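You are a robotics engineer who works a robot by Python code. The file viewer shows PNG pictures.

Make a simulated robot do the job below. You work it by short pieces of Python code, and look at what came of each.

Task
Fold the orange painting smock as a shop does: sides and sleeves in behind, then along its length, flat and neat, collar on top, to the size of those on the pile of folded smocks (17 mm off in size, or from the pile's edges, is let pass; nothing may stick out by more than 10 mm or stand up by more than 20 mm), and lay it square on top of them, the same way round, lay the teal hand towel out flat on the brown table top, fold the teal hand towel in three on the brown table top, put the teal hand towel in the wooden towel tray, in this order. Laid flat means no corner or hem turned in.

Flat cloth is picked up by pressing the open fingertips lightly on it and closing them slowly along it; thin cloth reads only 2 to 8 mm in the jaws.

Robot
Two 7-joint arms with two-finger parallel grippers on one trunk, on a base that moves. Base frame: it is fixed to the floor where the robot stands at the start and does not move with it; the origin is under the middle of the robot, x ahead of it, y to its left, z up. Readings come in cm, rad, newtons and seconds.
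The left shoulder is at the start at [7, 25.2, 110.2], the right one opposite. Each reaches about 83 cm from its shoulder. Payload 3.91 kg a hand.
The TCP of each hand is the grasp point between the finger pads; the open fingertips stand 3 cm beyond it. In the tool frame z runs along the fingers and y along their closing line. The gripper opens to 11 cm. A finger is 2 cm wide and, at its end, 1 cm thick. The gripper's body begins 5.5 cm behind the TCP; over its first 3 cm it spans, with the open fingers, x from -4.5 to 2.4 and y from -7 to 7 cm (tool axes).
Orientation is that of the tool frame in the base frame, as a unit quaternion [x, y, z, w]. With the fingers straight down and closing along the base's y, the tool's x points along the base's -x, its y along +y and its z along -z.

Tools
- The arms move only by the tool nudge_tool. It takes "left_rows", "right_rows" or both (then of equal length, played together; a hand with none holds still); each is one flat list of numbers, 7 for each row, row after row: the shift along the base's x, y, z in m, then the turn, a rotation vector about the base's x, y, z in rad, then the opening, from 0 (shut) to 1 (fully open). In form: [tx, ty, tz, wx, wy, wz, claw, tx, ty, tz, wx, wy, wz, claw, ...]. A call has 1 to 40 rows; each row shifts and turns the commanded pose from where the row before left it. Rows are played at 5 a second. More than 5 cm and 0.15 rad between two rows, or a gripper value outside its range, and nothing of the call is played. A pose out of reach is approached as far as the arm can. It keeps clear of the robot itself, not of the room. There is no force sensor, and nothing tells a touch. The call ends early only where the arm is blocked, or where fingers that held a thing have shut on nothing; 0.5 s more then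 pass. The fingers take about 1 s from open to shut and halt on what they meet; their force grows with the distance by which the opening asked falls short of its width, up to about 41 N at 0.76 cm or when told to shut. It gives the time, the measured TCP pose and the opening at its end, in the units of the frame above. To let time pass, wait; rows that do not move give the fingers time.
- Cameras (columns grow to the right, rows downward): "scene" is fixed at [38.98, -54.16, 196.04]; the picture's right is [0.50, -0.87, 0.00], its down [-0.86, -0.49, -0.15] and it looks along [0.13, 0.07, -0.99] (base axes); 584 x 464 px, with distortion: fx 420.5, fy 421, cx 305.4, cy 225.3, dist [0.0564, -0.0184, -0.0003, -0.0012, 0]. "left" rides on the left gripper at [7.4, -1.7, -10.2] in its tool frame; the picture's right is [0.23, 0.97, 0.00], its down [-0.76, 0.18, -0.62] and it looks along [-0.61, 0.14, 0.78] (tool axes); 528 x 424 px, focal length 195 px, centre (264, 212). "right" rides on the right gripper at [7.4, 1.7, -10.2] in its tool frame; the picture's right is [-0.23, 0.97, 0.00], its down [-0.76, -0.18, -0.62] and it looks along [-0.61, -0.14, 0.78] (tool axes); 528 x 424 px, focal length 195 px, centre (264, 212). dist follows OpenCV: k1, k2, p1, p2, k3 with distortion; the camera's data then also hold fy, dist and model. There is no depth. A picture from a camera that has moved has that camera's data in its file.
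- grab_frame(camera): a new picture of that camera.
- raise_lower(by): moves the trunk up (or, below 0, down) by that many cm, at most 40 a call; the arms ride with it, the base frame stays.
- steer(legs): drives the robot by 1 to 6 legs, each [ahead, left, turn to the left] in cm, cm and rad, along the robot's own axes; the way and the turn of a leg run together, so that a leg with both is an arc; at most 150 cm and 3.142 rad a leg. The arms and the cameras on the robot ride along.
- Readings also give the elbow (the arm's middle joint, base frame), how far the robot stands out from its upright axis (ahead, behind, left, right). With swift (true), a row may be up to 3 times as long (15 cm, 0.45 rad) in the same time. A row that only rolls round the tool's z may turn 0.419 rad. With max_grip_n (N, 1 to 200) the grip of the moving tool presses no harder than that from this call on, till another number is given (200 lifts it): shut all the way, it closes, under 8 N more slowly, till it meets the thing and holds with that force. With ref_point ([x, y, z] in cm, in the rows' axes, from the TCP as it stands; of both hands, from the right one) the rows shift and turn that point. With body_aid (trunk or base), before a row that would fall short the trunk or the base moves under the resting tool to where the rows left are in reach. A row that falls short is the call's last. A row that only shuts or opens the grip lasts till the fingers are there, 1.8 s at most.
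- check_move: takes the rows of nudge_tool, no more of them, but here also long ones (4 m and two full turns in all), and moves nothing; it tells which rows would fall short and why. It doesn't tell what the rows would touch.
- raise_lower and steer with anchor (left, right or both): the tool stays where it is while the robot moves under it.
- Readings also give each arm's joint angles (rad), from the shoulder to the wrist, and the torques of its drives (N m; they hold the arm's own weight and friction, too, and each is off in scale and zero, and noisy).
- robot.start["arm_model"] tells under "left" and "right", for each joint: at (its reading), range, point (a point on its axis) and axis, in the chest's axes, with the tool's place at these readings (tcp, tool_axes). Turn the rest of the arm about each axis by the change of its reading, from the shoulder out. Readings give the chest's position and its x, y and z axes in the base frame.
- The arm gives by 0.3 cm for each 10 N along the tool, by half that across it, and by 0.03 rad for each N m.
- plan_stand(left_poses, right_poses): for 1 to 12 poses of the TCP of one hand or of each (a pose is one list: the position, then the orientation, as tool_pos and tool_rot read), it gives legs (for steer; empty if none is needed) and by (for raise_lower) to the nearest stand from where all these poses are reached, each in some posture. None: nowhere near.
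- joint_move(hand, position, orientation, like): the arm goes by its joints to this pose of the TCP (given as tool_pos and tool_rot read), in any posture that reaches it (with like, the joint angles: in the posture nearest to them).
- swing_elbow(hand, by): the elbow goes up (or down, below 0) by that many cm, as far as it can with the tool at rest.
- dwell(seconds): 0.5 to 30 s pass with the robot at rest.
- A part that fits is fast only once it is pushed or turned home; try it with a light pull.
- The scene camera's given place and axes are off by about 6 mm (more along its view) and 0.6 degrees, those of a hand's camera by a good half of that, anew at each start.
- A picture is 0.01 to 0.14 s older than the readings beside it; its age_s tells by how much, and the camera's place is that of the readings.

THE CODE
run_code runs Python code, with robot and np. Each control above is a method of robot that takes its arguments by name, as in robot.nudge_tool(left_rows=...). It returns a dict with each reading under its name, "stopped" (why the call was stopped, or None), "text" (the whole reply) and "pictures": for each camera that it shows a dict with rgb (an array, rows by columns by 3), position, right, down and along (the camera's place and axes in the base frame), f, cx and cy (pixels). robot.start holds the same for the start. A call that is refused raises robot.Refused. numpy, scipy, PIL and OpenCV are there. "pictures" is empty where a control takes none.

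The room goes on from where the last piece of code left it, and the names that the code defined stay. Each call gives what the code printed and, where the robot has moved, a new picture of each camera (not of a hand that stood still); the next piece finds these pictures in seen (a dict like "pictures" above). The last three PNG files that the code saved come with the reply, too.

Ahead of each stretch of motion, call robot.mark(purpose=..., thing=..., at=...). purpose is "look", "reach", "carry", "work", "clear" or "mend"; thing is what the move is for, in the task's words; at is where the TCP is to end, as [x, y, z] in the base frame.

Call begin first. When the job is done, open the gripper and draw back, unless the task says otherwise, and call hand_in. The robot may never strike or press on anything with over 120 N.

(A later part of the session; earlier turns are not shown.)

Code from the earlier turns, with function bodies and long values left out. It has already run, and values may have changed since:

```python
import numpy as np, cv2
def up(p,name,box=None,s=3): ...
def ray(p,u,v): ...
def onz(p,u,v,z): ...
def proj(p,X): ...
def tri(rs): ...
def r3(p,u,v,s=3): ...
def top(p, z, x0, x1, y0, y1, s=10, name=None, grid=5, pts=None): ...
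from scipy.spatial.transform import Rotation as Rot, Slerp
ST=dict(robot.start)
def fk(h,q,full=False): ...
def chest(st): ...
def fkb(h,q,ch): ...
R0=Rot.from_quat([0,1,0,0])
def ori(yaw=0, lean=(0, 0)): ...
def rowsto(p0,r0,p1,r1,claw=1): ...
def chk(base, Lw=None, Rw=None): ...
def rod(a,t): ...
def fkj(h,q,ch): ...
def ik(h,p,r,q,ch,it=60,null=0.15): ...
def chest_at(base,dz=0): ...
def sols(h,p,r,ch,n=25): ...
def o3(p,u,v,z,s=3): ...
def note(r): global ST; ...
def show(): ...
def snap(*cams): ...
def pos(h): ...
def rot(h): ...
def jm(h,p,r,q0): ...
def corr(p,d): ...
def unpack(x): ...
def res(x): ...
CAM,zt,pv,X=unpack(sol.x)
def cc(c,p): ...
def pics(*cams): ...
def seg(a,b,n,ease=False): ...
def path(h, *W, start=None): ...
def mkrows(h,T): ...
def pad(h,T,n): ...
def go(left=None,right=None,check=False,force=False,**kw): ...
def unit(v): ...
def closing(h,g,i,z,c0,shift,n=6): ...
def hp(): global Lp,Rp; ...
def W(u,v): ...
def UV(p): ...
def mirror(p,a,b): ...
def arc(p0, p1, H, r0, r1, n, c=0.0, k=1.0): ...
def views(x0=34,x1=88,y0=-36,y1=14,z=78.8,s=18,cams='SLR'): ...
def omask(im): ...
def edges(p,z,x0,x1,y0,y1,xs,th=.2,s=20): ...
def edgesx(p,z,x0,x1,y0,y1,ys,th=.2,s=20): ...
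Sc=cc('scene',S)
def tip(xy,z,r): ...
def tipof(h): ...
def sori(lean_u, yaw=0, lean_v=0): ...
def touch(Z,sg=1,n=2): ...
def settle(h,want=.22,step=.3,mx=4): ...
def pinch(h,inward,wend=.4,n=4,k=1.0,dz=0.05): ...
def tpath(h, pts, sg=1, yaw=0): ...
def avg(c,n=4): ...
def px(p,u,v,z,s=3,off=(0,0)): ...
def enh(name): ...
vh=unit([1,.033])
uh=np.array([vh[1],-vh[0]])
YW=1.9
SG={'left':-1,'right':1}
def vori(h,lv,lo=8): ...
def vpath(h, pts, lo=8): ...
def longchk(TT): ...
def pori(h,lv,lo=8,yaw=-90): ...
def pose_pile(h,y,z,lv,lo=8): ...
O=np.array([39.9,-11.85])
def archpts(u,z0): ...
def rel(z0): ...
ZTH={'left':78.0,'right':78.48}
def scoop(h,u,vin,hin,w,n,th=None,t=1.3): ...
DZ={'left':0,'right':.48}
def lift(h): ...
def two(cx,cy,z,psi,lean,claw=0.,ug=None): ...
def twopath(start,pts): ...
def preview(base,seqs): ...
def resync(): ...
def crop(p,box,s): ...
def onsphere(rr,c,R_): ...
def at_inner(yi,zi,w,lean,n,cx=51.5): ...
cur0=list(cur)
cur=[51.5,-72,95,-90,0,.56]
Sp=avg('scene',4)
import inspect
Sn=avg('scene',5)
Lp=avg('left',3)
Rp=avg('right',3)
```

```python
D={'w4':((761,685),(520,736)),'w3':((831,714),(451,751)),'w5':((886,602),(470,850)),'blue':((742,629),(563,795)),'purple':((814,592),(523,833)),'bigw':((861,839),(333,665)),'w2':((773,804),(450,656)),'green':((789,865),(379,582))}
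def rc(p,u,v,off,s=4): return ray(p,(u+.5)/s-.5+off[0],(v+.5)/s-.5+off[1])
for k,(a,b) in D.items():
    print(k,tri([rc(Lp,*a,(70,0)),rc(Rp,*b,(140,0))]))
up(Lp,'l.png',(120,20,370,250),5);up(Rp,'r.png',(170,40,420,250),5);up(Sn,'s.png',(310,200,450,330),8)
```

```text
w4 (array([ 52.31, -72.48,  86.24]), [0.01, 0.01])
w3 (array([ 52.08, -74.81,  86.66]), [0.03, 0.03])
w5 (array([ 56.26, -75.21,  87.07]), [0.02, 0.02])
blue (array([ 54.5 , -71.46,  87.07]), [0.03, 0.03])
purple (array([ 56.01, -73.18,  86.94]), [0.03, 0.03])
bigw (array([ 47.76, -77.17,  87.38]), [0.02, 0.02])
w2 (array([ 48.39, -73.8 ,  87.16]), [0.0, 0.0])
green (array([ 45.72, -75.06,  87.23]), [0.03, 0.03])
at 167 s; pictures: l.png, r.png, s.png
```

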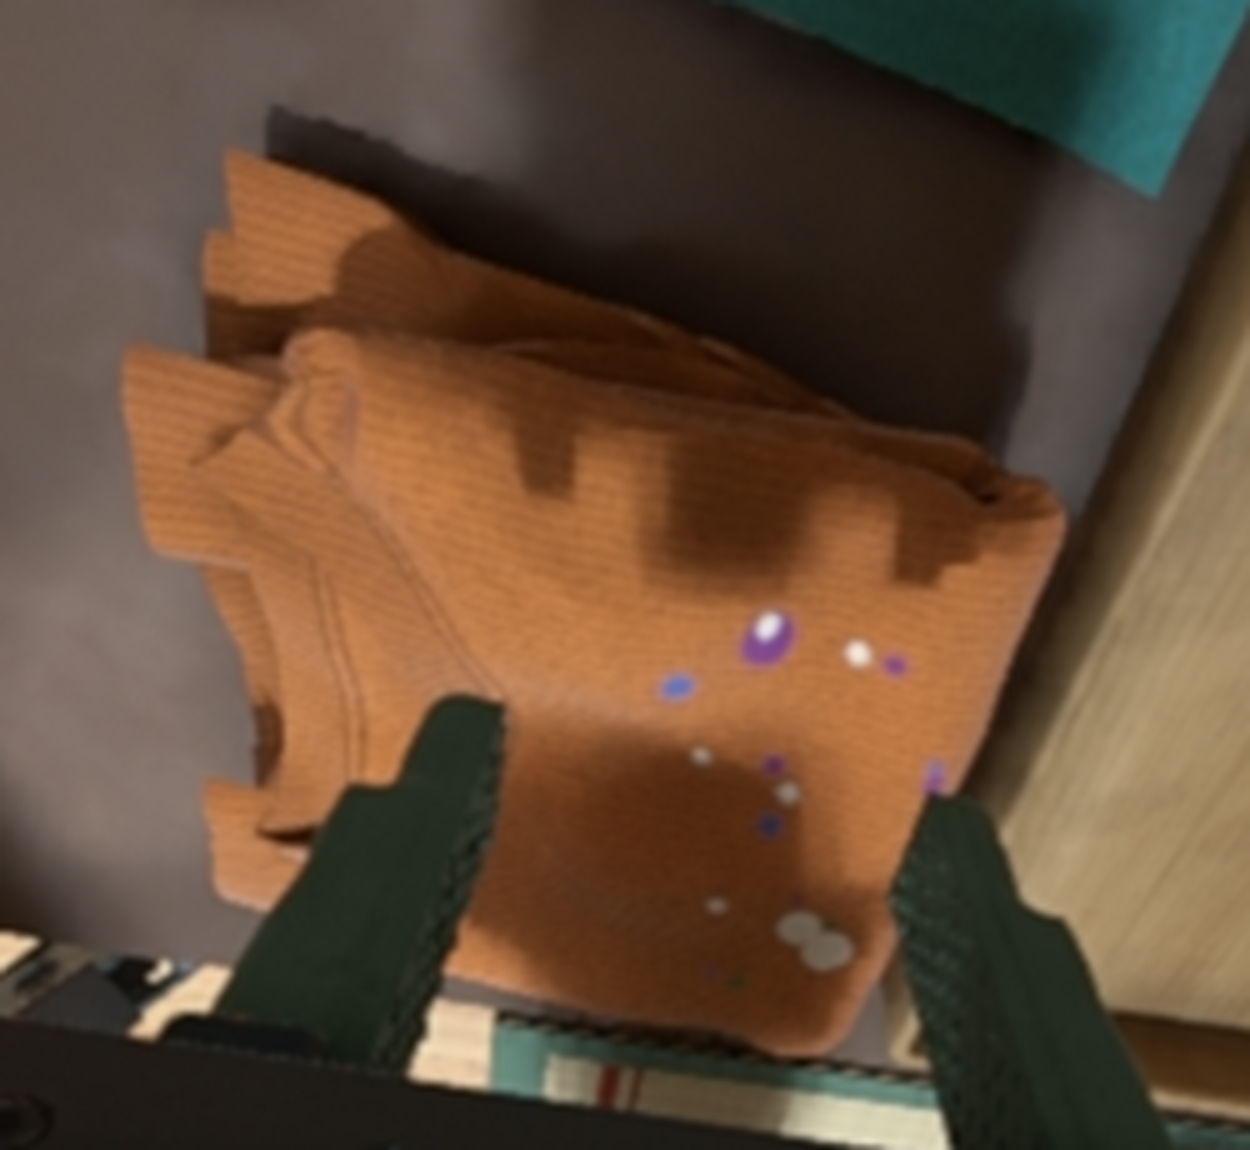

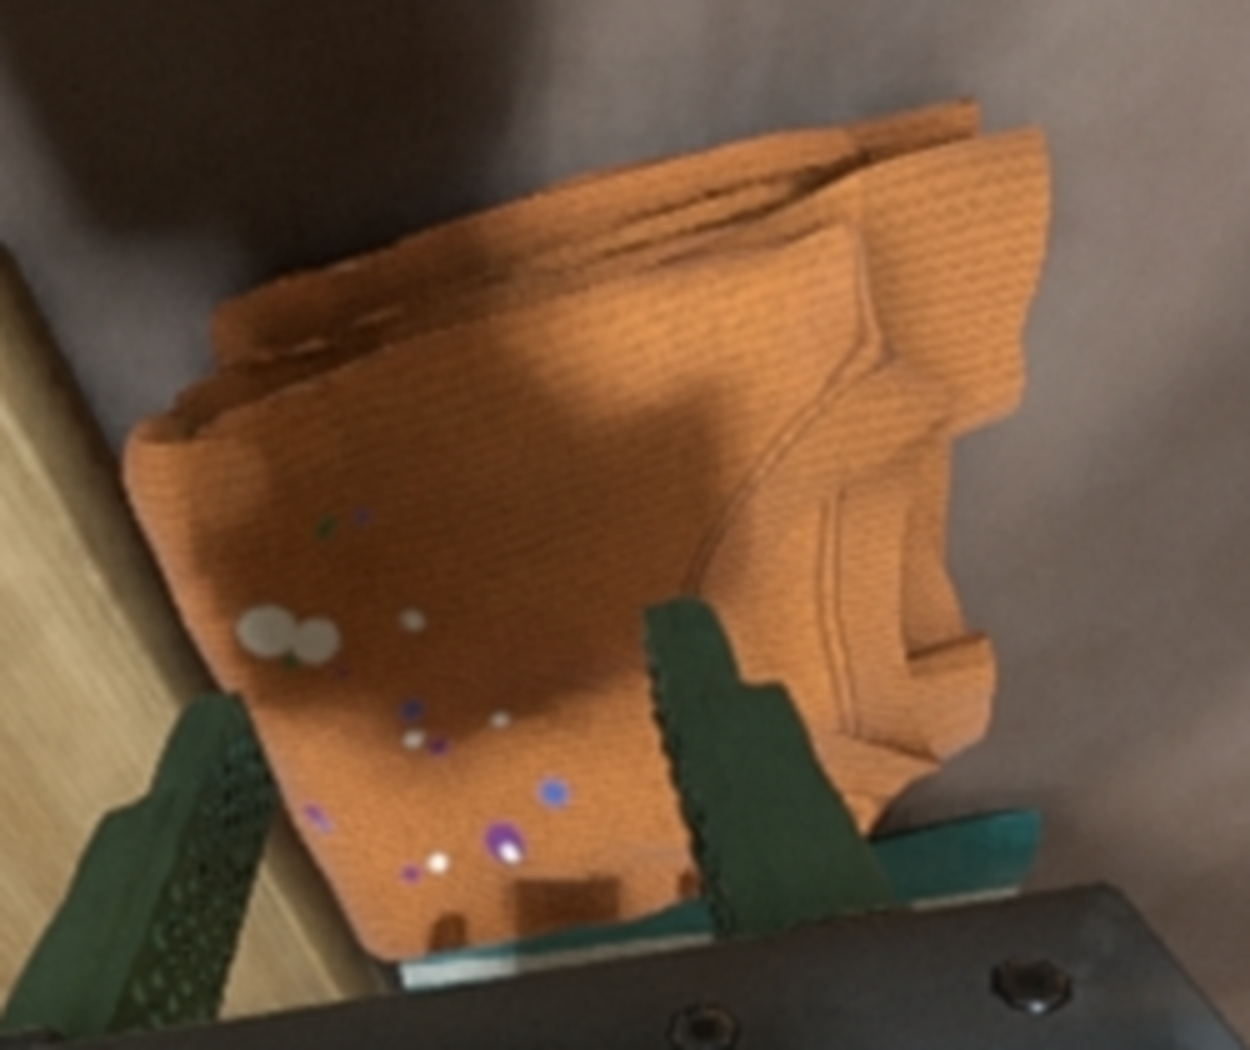

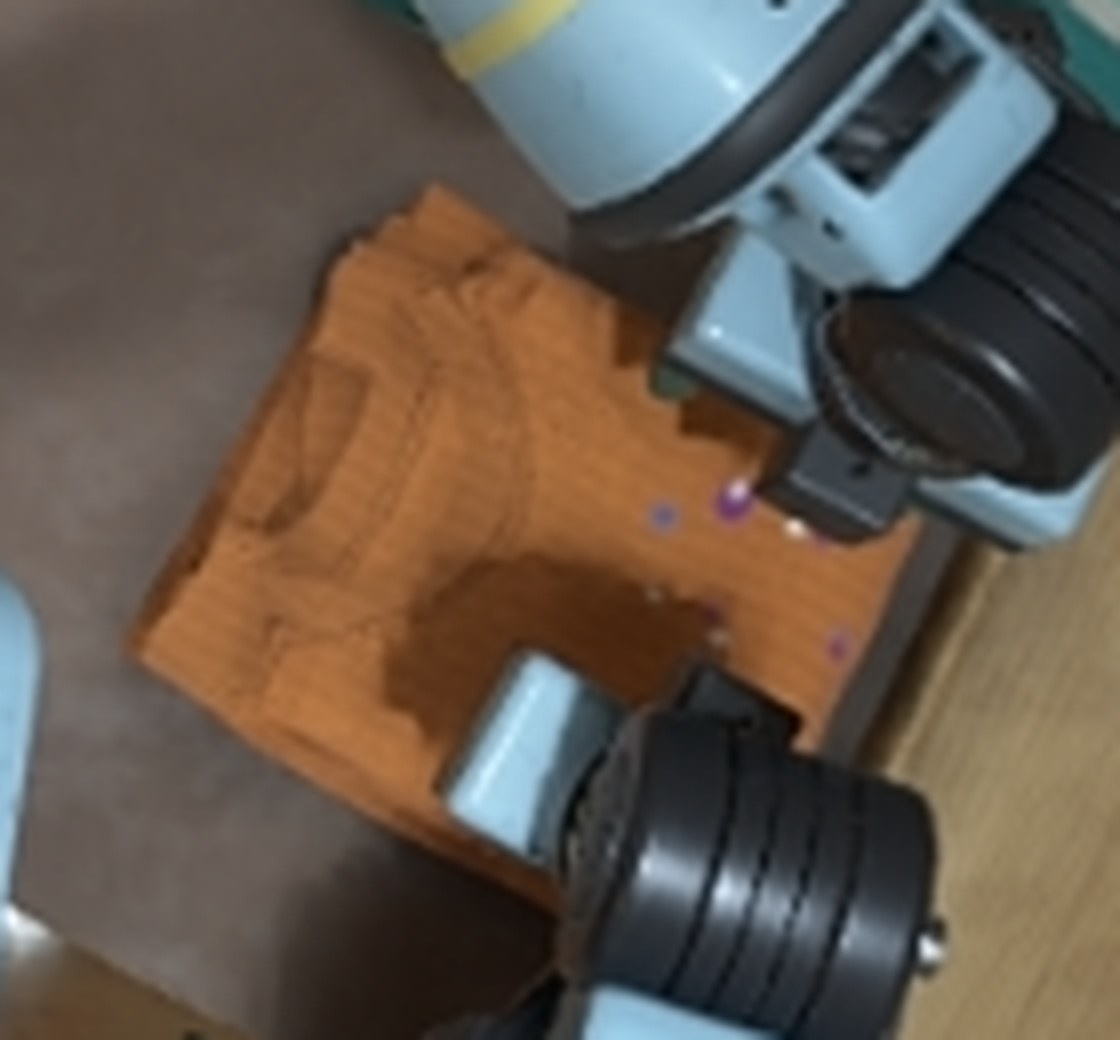

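```python
Lr=lambda u,v: rc(Lp,u,v,(120,20),5);Rr=lambda u,v: rc(Rp,u,v,(170,40),5);Sr=lambda u,v: rc(Sn,u,v,(310,200),8)
print('dots L-S',tri([Lr(677,688),Sr(663,517)]),tri([Lr(858,653),Sr(794,527)]))
print('dots R-S',tri([Rr(553,793),Sr(663,517)]),tri([Rr(437,862),Sr(794,527)]))
print('l shoulder',tri([Lr(305,345),Sr(505,248)]))
print('l neck',tri([Lr(265,420),Sr(452,285)]))
print('r shoulder',tri([Rr(850,228),Sr(262,708)]))
print('r neck',tri([Rr(890,355),Sr(275,622)]))
print('l hem',tri([Lr(125,350),Sr(405,212)]))
print('r hem',tri([Rr(1042,128),Sr(138,655)]))
print('l fold',tri([Lr(1062,515),Rr(375,955)]))
print('r fold',tri([Lr(825,1045),Rr(128,445)]))
print('cuff',tri([Lr(207,783),Rr(1020,410)]),tri([Lr(152,550),Rr(990,635)]))
top(Sc,78,55,100,-90,-45,20,'t.png');
```

```text
dots L-S (array([ 54.57, -71.52,  87.3 ]), [0.05, 0.05]) (array([ 56.35, -75.29,  87.29]), [0.1, 0.1])
dots R-S (array([ 54.6 , -71.55,  86.92]), [0.09, 0.09]) (array([ 56.43, -75.36,  86.85]), [0.11, 0.11])
l shoulder (array([ 59.66, -63.24,  86.9 ]), [0.28, 0.28])
l neck (array([ 57.9 , -62.27,  86.33]), [0.17, 0.17])
r shoulder (array([ 42.94, -63.42,  85.47]), [0.06, 0.06])
r neck (array([ 45.57, -62.46,  85.36]), [0.05, 0.05])
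l hem (array([ 58.94, -59.89,  86.98]), [0.43, 0.43])
r hem (array([ 42.5 , -59.14,  83.62]), [0.06, 0.06])
l fold (array([ 59.98, -78.29,  86.86]), [0.05, 0.05])
r fold (array([ 43.22, -78.59,  86.8 ]), [0.03, 0.03])
cuff (array([ 47.53, -59.53,  85.16]), [0.05, 0.05]) (array([ 53.75, -59.08,  84.76]), [0.09, 0.09])
at 167 s; pictures: t.png
```

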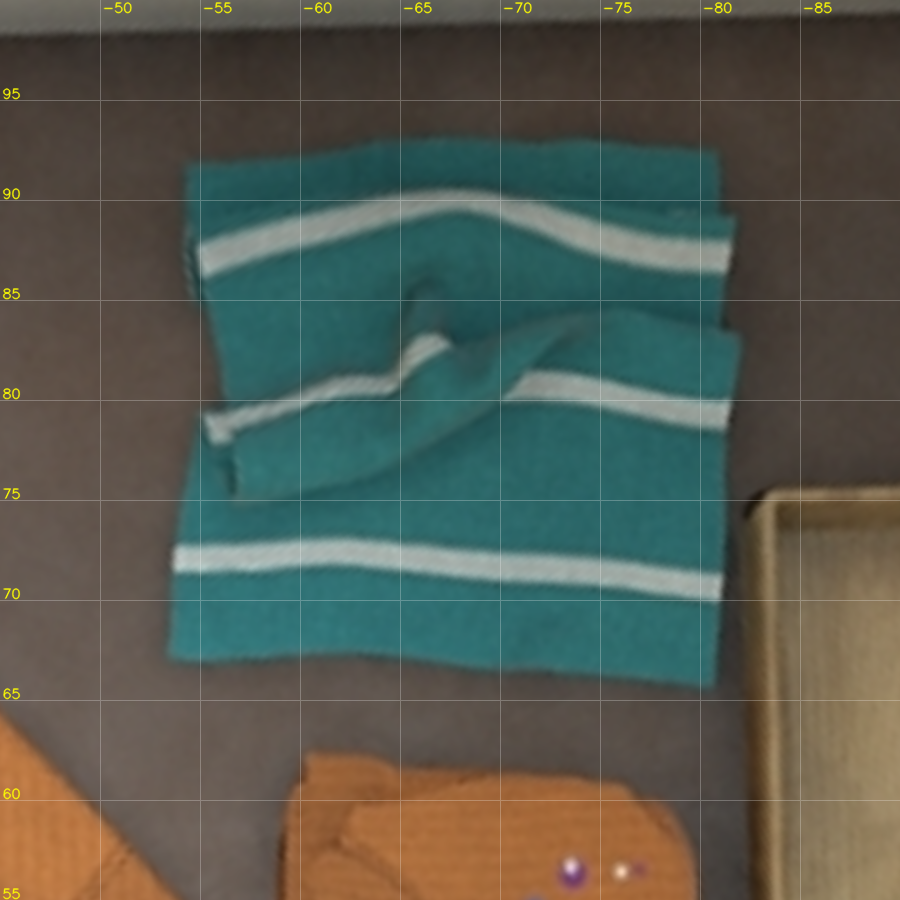

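```python
print({k:v for k,v in ST.items() if k not in('text','pictures')})
print({k:v for k,v in robot.start.items() if k not in('text','pictures','arm_model')})
P0=robot.start['pictures']
up(P0['scene'],'s.png',None,2);up(P0['left'],'l.png',None,2);up(P0['right'],'r.png',None,2)
print(P0['left']['position'],P0['right']['position'])
```

```text
{'stopped': None, 't': 167.3, 'left_tool_pos': [57.43, -71.97, 98.0], 'left_tool_rot': [0.999, 0.001, -0.042, 0.0], 'left_grip_width': 6.18, 'left_joint angles': [2.412, 0.464, -1.909, 1.312, 1.981, -1.449, -1.333], 'left_joint torques': [22.92, 0.15, 5.64, -1.87, 0.2, -0.03, 0.01], 'left_elbow': [63.7, -41.49, 119.1], 'right_tool_pos': [45.44, -72.03, 98.46], 'right_tool_rot': [0.001, 0.999, 0.0, 0.044], 'right_grip_width': 6.22, 'right_joint angles': [2.232, 0.03, -1.555, 1.267, 1.684, -1.548, 0.209], 'right_joint torques': [20.18, 0.08, 7.86, -1.15, 0.07, 0.05, -0.03], 'right_elbow': [13.21, -75.4, 115.1], 'trunk travel left (down, up)': [-36.7, 14.7], 'robot x, y, heading': [12.67, -28.84, -1.032], 'stands out': [66.0, 30.0, 45.0, 31.0], 'chest position': [15.32, -33.77, 111.19], 'chest axes': [[0.4455, -0.7464, -0.4944], [0.8587, 0.5124, 0.0002], [0.2532, -0.4247, 0.8692]], 'arm_model': {'left': {'at': [2.40192, 0.23091, -1.47899, 1.70798, -1.24075, 1.68878, -1.63607], 'range': [[-1.15192, 2.96706], [-0.40143, 2.56563], [-2.56563, 2.56563], [0.03491, 2.51327], [-2.86234, 2.86234], [-2.00713, 2.00713], [-3.00197, 3.00197]], 'point': [[2.0, 18.2, 0.0], [2.0, 25.2, 0.0], [8.55, 27.48, 7.18], [24.09, 29.91, 24.62], [26.03, 20.44, 28.13], [25.94, -0.27, 30.83], [28.64, -0.26, 26.05]], 'axis': [[0.0, -1.0, 0.0], [-0.7387, 0.0, 0.674], [-0.6562, -0.2288, -0.7191], [0.7497, -0.0892, -0.6557], [0.0047, 0.9916, -0.1296], [0.869, 0.0601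, 0.4912], [-0.4919, -0.0026, 0.8706]], 'slides': [False, False, False, False, False, False, False], 'tcp': [35.28, -0.22, 14.29], 'tool_axes': [[-0.8706, 0.0051, -0.4919], [0.0032, 1.0, 0.0048], [0.4919, 0.0026, -0.8706]]}, 'right': {'at': [-0.99955, 1.45194, 2.0382, 2.33124, 1.93836, -1.93679, 0.71332], 'range': [[-1.15192, 2.96706], [-0.40143, 2.56563], [-2.56563, 2.56563], [0.03491, 2.51327], [-2.86234, 2.86234], [-2.00713, 2.00713], [-3.00197, 3.00197]], 'point': [[2.0, -18.2, 0.0], [2.0, -25.2, 0.0], [1.0, -35.11, -0.64], [0.19, -58.56, 0.44], [5.26, -54.97, 8.62], [14.3, -42.27, 22.54], [17.06, -42.26, 17.78]], 'axis': [[0.0, -1.0, 0.0], [-0.5406, 0.0, 0.8413], [-0.0998, -0.9929, -0.0641], [-0.859, 0.0534, 0.5092], [0.4327, 0.6076, 0.666], [0.5642, -0.7587, 0.3256], [0.5017, 0.0018, -0.865]], 'slides': [False, False, False, False, False, False, False], 'tcp': [23.83, -42.24, 6.1], 'tool_axes': [[-0.865, 0.0039, -0.5017], [0.0024, 1.0, 0.0035], [0.5017, 0.0018, -0.865]]}}, "left joints allow a turn about the tool's z of": [1.571, -4.538], "right joints allow a turn about the tool's z of": [2.793, -3.142], 'stopped in leg 1': 'the robot was blocked; the commanded pose is now the measured one'}
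{'stopped': None, 't': 0.0, 'left_tool_pos': [43.05, -0.2, 106.25], 'left_tool_rot': [0.003, 1.0, 0.001, -0.001], 'left_grip_width': 11.0, 'left_joint angles': [2.402, 0.23, -1.478, 1.709, -1.241, 1.689, -1.635], 'left_joint torques': [20.07, 1.85, 5.74, -1.82, -0.02, -0.05, 0.09], 'left_elbow': [38.4, 29.9, 120.79], 'right_tool_pos': [29.05, -42.24, 104.77], 'right_tool_rot': [0.002, 1.0, 0.001, 0.004], 'right_grip_width': 11.0, 'right_joint angles': [-1.0, 1.452, 2.039, 2.332, 1.939, -1.937, 0.714], 'right_joint torques': [5.13, 0.3, 5.94, -2.2, -0.01, 0.0, 0.0], 'right_elbow': [5.73, -58.59, 111.49], 'trunk travel left (down, up)': [-36.7, 14.7], 'robot x, y, heading': [-0.04, -0.09, 0.0], 'stands out': [48.0, 30.0, 36.0, 66.0], 'chest position': [5.3, 0.0, 111.24], 'chest axes': [[0.8696, 0.0, -0.4937], [0.0, 1.0, 0.0], [0.4937, 0.0, 0.8696]]}
[ 35.66  -1.96 116.48] [ 21.6  -40.41 114.87]
at 167 s; pictures: s.png, l.png, r.png
```

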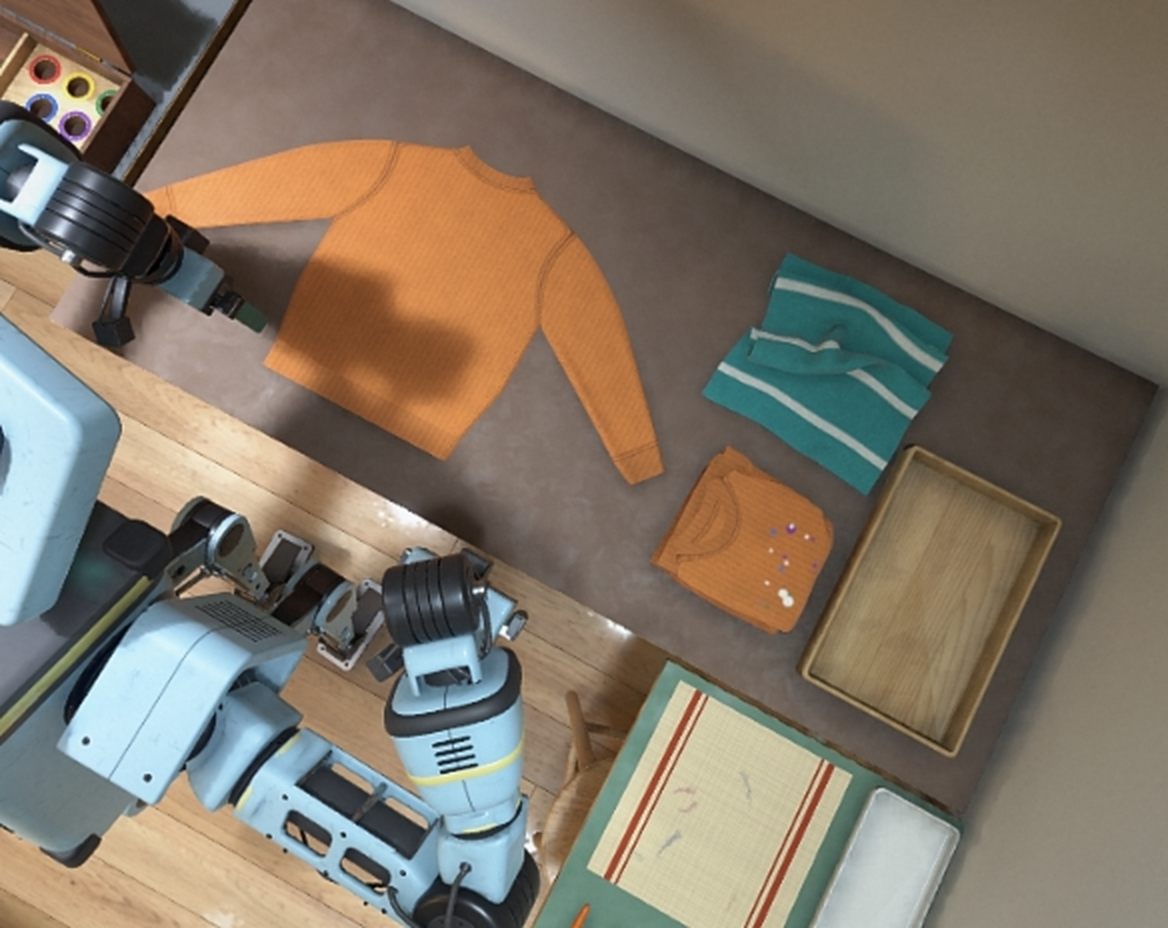

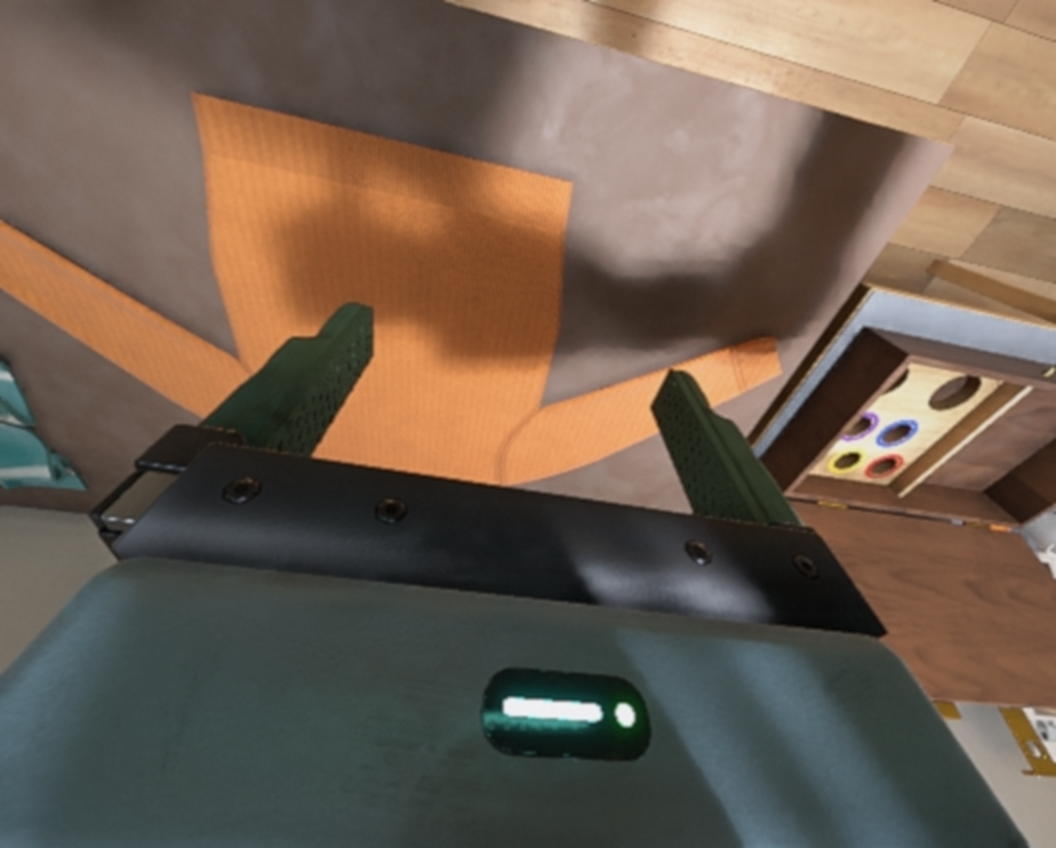

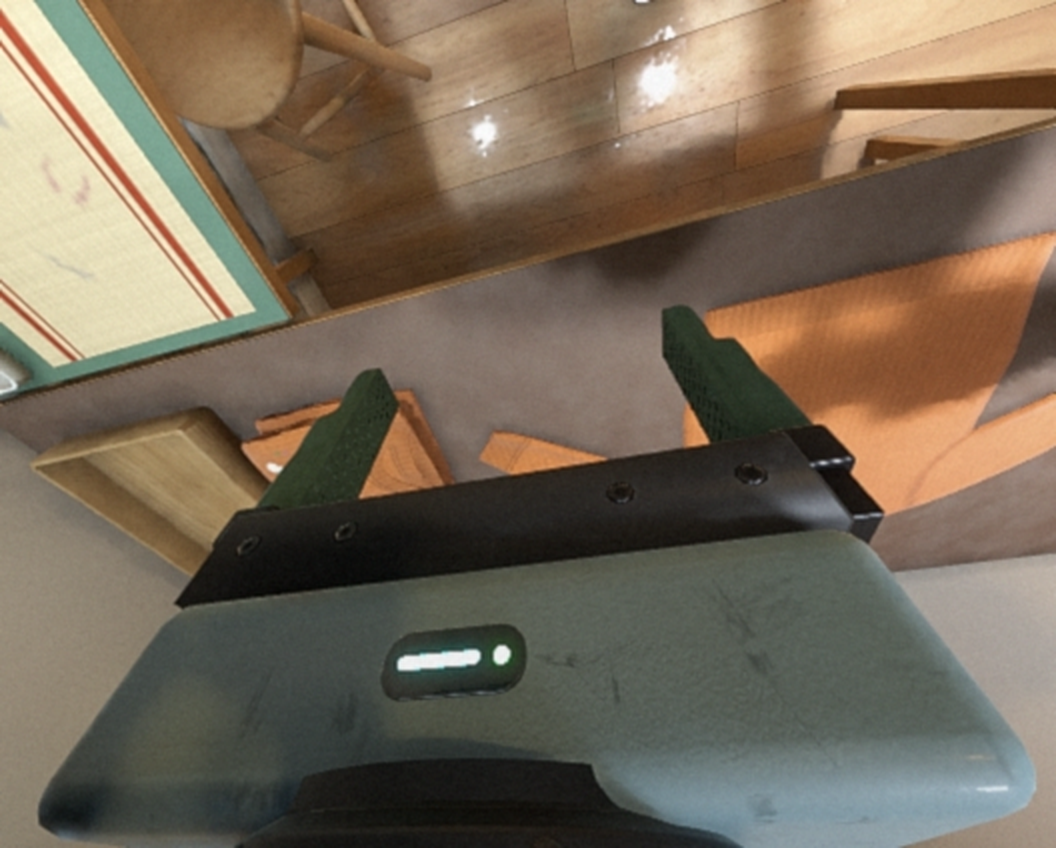

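```python
for nm,(u,v,z) in {'wheel out':(378,612,12),'wheel out2':(350,668,12),'wheel front':(310,545,12),'knee':(245,520,42),'knee2':(205,498,42),'stoolfoot':(572,692,0),'seat edge':(590,765,50),'seat edge2':(555,830,50)}.items():
    print(nm,px(Sc,u,v,z,2))
print('B left cam',px(Lp,704,116,78.1,2),'A right cam',px(Rp,756,404,78.1,2))
print('A,B scene',px(Sc,704,395,78.1,2),px(Sc,864,492,78.1,2))
print('tray',[px(Sc,u,v,82,2) for u,v in[(912,445),(1061,517),(957,757),(798,672)]])
print('tray R',[px(Rp,u,v,82,2) for u,v in[(335,172),(25,287)]])
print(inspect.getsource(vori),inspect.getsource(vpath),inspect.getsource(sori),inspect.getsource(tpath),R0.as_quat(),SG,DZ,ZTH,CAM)
top(Lp,78.1,55,80,-90,-55,25,'t.png',grid=5);
top(Sc,82,35,80,-110,-75,20,'t2.png',grid=5);
```

```text
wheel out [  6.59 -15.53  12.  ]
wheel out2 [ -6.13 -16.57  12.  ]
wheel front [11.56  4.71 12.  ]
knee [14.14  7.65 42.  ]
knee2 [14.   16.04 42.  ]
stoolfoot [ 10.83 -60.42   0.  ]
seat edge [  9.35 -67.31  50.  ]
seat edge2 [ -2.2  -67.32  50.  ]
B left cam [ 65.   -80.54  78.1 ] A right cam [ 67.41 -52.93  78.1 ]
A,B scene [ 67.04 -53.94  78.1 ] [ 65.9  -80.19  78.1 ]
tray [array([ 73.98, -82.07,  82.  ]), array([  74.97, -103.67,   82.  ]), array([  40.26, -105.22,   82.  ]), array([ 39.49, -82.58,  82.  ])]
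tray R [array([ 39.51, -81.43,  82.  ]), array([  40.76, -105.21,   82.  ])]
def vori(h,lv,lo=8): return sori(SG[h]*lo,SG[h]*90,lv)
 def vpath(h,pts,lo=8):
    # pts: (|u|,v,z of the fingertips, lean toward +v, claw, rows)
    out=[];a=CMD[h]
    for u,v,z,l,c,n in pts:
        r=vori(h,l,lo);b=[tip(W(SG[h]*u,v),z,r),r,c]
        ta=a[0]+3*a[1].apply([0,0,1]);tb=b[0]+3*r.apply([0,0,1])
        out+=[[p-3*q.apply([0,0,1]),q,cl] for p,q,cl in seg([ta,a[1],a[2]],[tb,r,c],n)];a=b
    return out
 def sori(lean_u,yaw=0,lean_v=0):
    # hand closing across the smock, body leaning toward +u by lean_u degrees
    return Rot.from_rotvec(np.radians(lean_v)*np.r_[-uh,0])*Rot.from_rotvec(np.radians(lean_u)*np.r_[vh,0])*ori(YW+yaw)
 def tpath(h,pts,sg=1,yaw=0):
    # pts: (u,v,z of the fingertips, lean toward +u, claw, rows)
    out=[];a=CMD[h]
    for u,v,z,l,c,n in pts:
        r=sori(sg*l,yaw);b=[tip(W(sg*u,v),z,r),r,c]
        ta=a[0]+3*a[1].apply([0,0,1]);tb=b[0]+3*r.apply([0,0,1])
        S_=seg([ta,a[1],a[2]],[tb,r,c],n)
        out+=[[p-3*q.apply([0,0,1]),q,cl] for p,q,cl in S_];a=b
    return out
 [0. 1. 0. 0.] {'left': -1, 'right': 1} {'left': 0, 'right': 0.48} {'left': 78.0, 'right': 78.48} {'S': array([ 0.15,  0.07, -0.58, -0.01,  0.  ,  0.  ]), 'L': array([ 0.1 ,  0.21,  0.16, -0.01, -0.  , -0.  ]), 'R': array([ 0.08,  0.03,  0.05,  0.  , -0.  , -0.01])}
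at 167 s; pictures: t.png, t2.png
```

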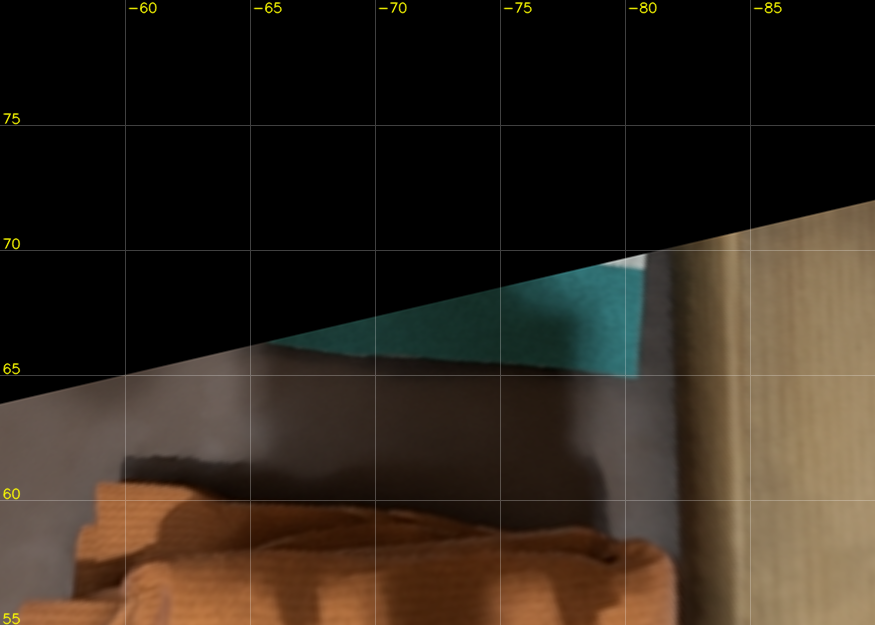

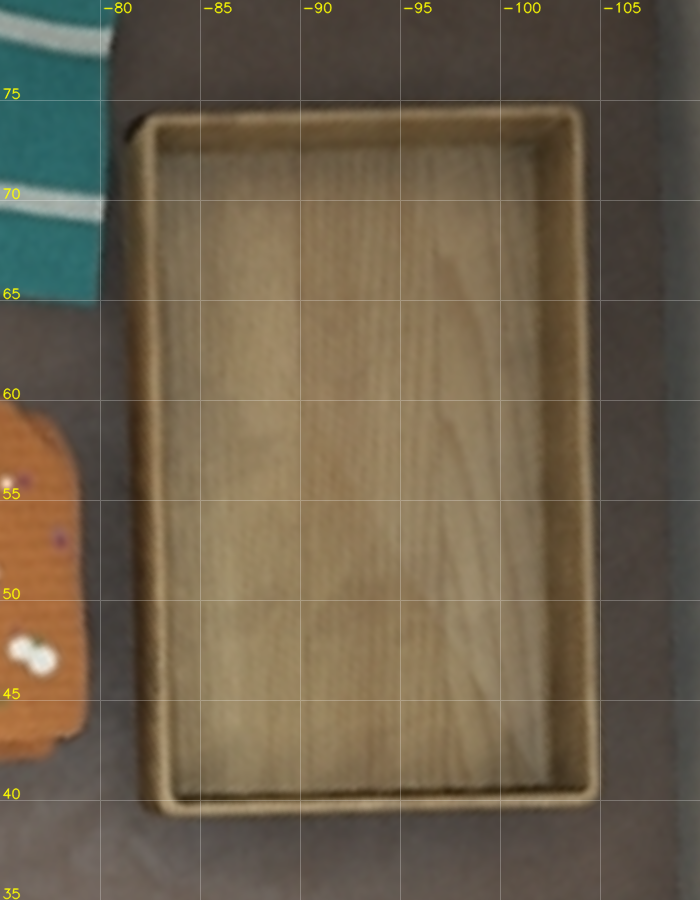

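```python
def frame(o,yw):
    global O,YW,vh,uh
    O=np.array(o,float);YW=yw;a=np.radians(yw);vh=np.array([np.cos(a),np.sin(a)]);uh=np.array([np.sin(a),-np.cos(a)])
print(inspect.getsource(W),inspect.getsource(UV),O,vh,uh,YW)
frame((66.2,-67),-4)
def leg(to):
    bx,by,bh=ST['robot x, y, heading'];th=to[2]-bh
    d=Rot.from_euler('z',-bh).apply([to[0]-bx,to[1]-by,0])[:2]
    if abs(th)<1e-3: return [float(d[0]),float(d[1]),0.]
    V=np.array([[np.sin(th),-(1-np.cos(th))],[1-np.cos(th),np.sin(th)]])/th
    a=np.linalg.solve(V,d);return [float(a[0]),float(a[1]),float(th)]
def P(h,u,v,z,l=0,lo=0):
    r=vori(h,l,lo);return (tip(W(SG[h]*u,v),z,r),r)
B1=(20,-28,-0.38)
print(leg(B1))
Lw=[P('left',11.7,3.3,89),P('left',11.7,3.3,78),P('left',11.7,6,95,-15)]
Rw=[(pos('right'),rot('right')),P('right',11.7,3.3,89),P('right',11.7,3.3,78.4),P('right',11.7,6,95,-15)]
print(chk(B1,Lw,Rw))
for h,Ws in(('left',Lw),('right',Rw)):
    q=ST[h+'_joint angles']
    for p,r in Ws:
        q,e,m,pts=ik(h,p,r,q,chest_at(B1));print(h,p,q,round(e,2),round(m,2))
TL=vpath('left',[(11.7,3.3,90,0,.45,12)],0)
print(longchk({'left':TL}))
```

```text
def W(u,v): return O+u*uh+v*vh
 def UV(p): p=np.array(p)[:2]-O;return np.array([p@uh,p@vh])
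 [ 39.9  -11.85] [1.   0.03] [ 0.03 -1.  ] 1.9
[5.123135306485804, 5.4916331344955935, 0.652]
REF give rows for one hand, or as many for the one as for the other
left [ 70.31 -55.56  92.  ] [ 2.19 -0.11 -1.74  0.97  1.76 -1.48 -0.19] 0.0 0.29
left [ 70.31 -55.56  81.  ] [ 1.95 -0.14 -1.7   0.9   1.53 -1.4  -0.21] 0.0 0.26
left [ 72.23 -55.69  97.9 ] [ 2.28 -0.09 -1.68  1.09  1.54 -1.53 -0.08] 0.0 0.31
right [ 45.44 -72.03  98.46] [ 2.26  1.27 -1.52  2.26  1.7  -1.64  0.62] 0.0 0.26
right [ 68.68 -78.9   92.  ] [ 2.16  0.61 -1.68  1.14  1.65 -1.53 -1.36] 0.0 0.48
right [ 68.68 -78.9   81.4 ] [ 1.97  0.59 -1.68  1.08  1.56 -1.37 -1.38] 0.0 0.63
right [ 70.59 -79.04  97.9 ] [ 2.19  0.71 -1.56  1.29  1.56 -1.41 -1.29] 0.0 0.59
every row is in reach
at 167 s; pictures: scene
```

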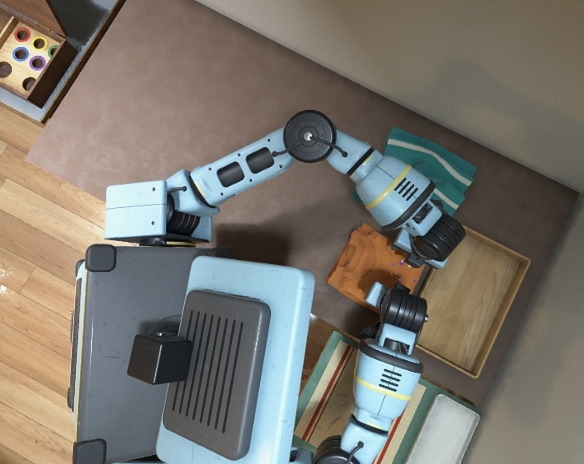

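```python
print(chk(B1,Lw=Lw),'|',chk(B1,Rw=Rw))
robot.mark(purpose='reach',thing='teal hand towel',at=[float(x) for x in TL[-1][0]])
go(left=TL)
r=note(robot.steer(legs=[leg(B1)],anchor='both'));print(r['text'][:300]);show()
resync()
Sn=pics('scene');up(Sn,'s.png',None,2)
Lp=pics('left');up(Lp,'l.png',None,2)
```

```text
left hand would fall short: row 1, 2, 3 (row 1: the arm would meet the other arm; short by 15.9 cm and 0.559 rad; the last pose is in reach with the trunk moved by 10.0 cm; with body_aid the robot looks for a place from which the rows are in reach) | every row is in reach
left cmd [ 70.31 -55.56  93.  ] err [-0.08  0.05 -0.1 ] rot 0.003 w 4.98 tq [17.73, -2.29, 6.47, -0.94, -0.03, 0.1, 0.03]
t: 176.0
left_tool_pos: [70.36, -55.24, 92.91]
left_tool_rot: [0.728, 0.685, 0.002, -0.002]
left_grip_width: 4.98
left_joint angles: [2.276, -0.119, -1.869, 0.99, 1.908, -1.419, -0.206]
left_joint torques: [23.47, 1.35, 4.29, -2.39, -0.09, 0.03, 0.14]
left_elbow: [63.09, -25.59, 115.79]
right_tool_p
left [70.36, -55.24, 92.91] [0.728, 0.685, 0.002, -0.002] w 4.98 q [2.276, -0.119, -1.869, 0.99, 1.908, -1.419, -0.206] tq [23.47, 1.35, 4.29, -2.39, -0.09, 0.03, 0.14]
right [45.71, -71.83, 98.48] [-0.005, 0.999, -0.002, 0.045] w 6.22 q [2.272, 1.258, -1.534, 2.264, 1.696, -1.627, 0.63] tq [10.65, -2.05, 7.07, -1.23, -0.02, 0.03, -0.02]
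t 176.0 base [19.78, -27.93, -0.372] chest [24.77, -30.29, 111.39]
at 176 s; pictures: scene, left, s.png, l.png
```

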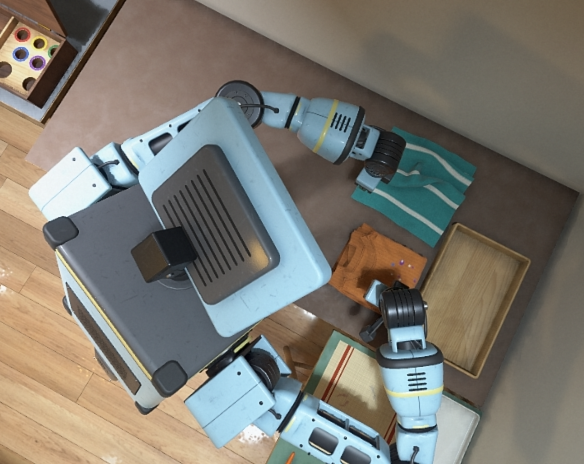

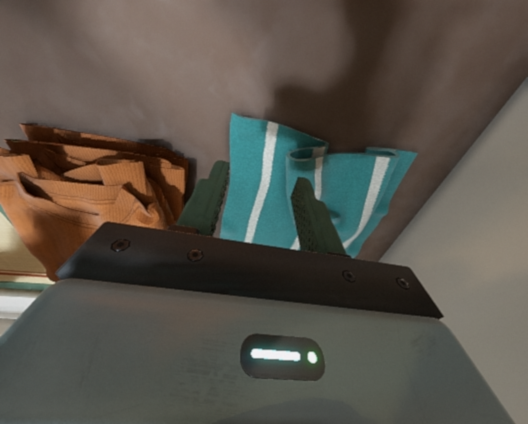

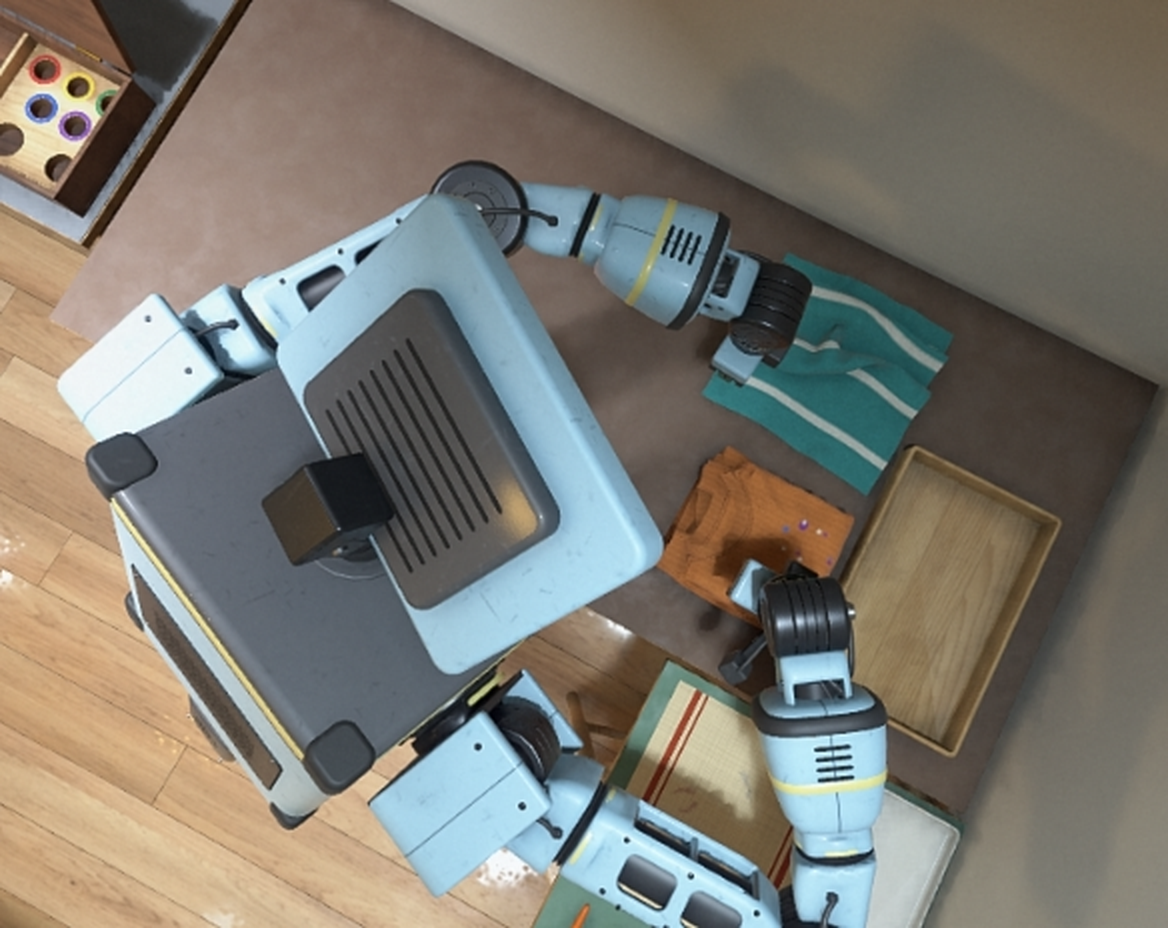

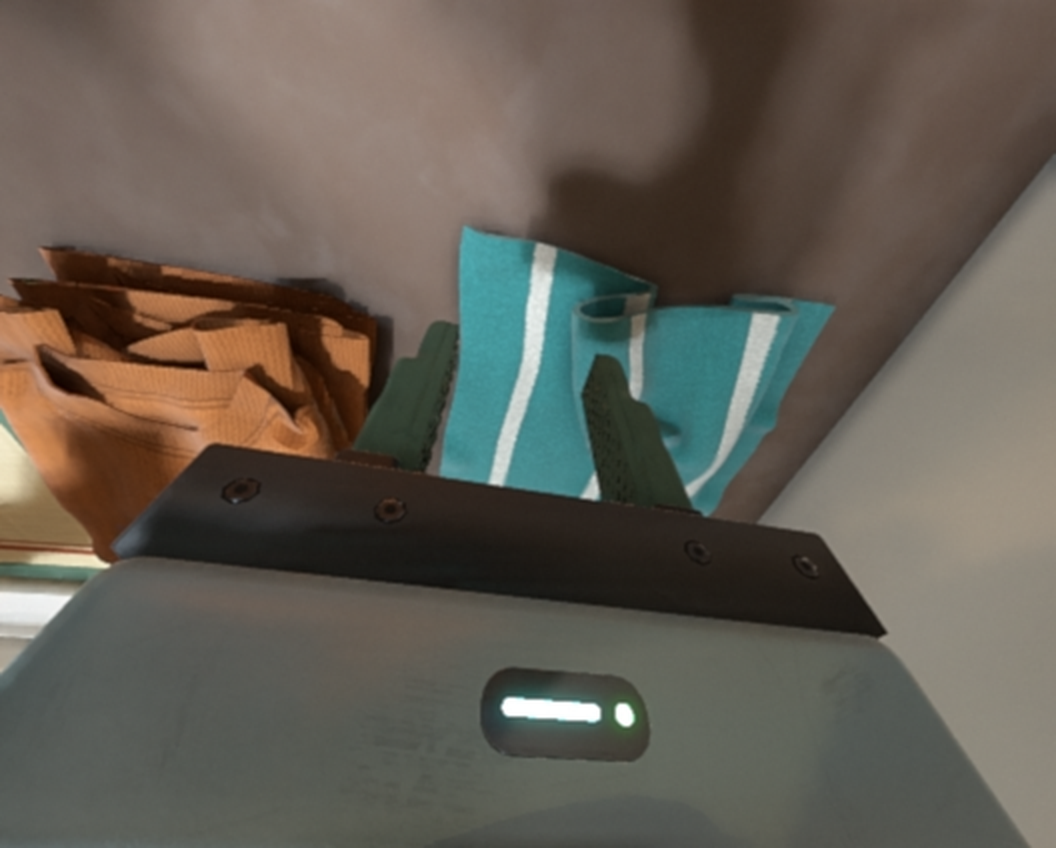

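```python
Lp2=avg('left',5);Sn2=avg('scene',5)
up(Lp2,'l.png',(0,100,220,290),6);up(Sn2,'s.png',(315,210,440,325),9)
print('A',px(Lp2,464,227,78.1,2),'far left',px(Lp2,835,305,78.1,2))
top(Lp2,78.1,60,97,-75,-45,25,'t.png');
```

```text
A [ 66.34 -53.86  78.1 ] far left [ 90.83 -54.44  78.1 ]
at 176 s; pictures: l.png, s.png, t.png
```

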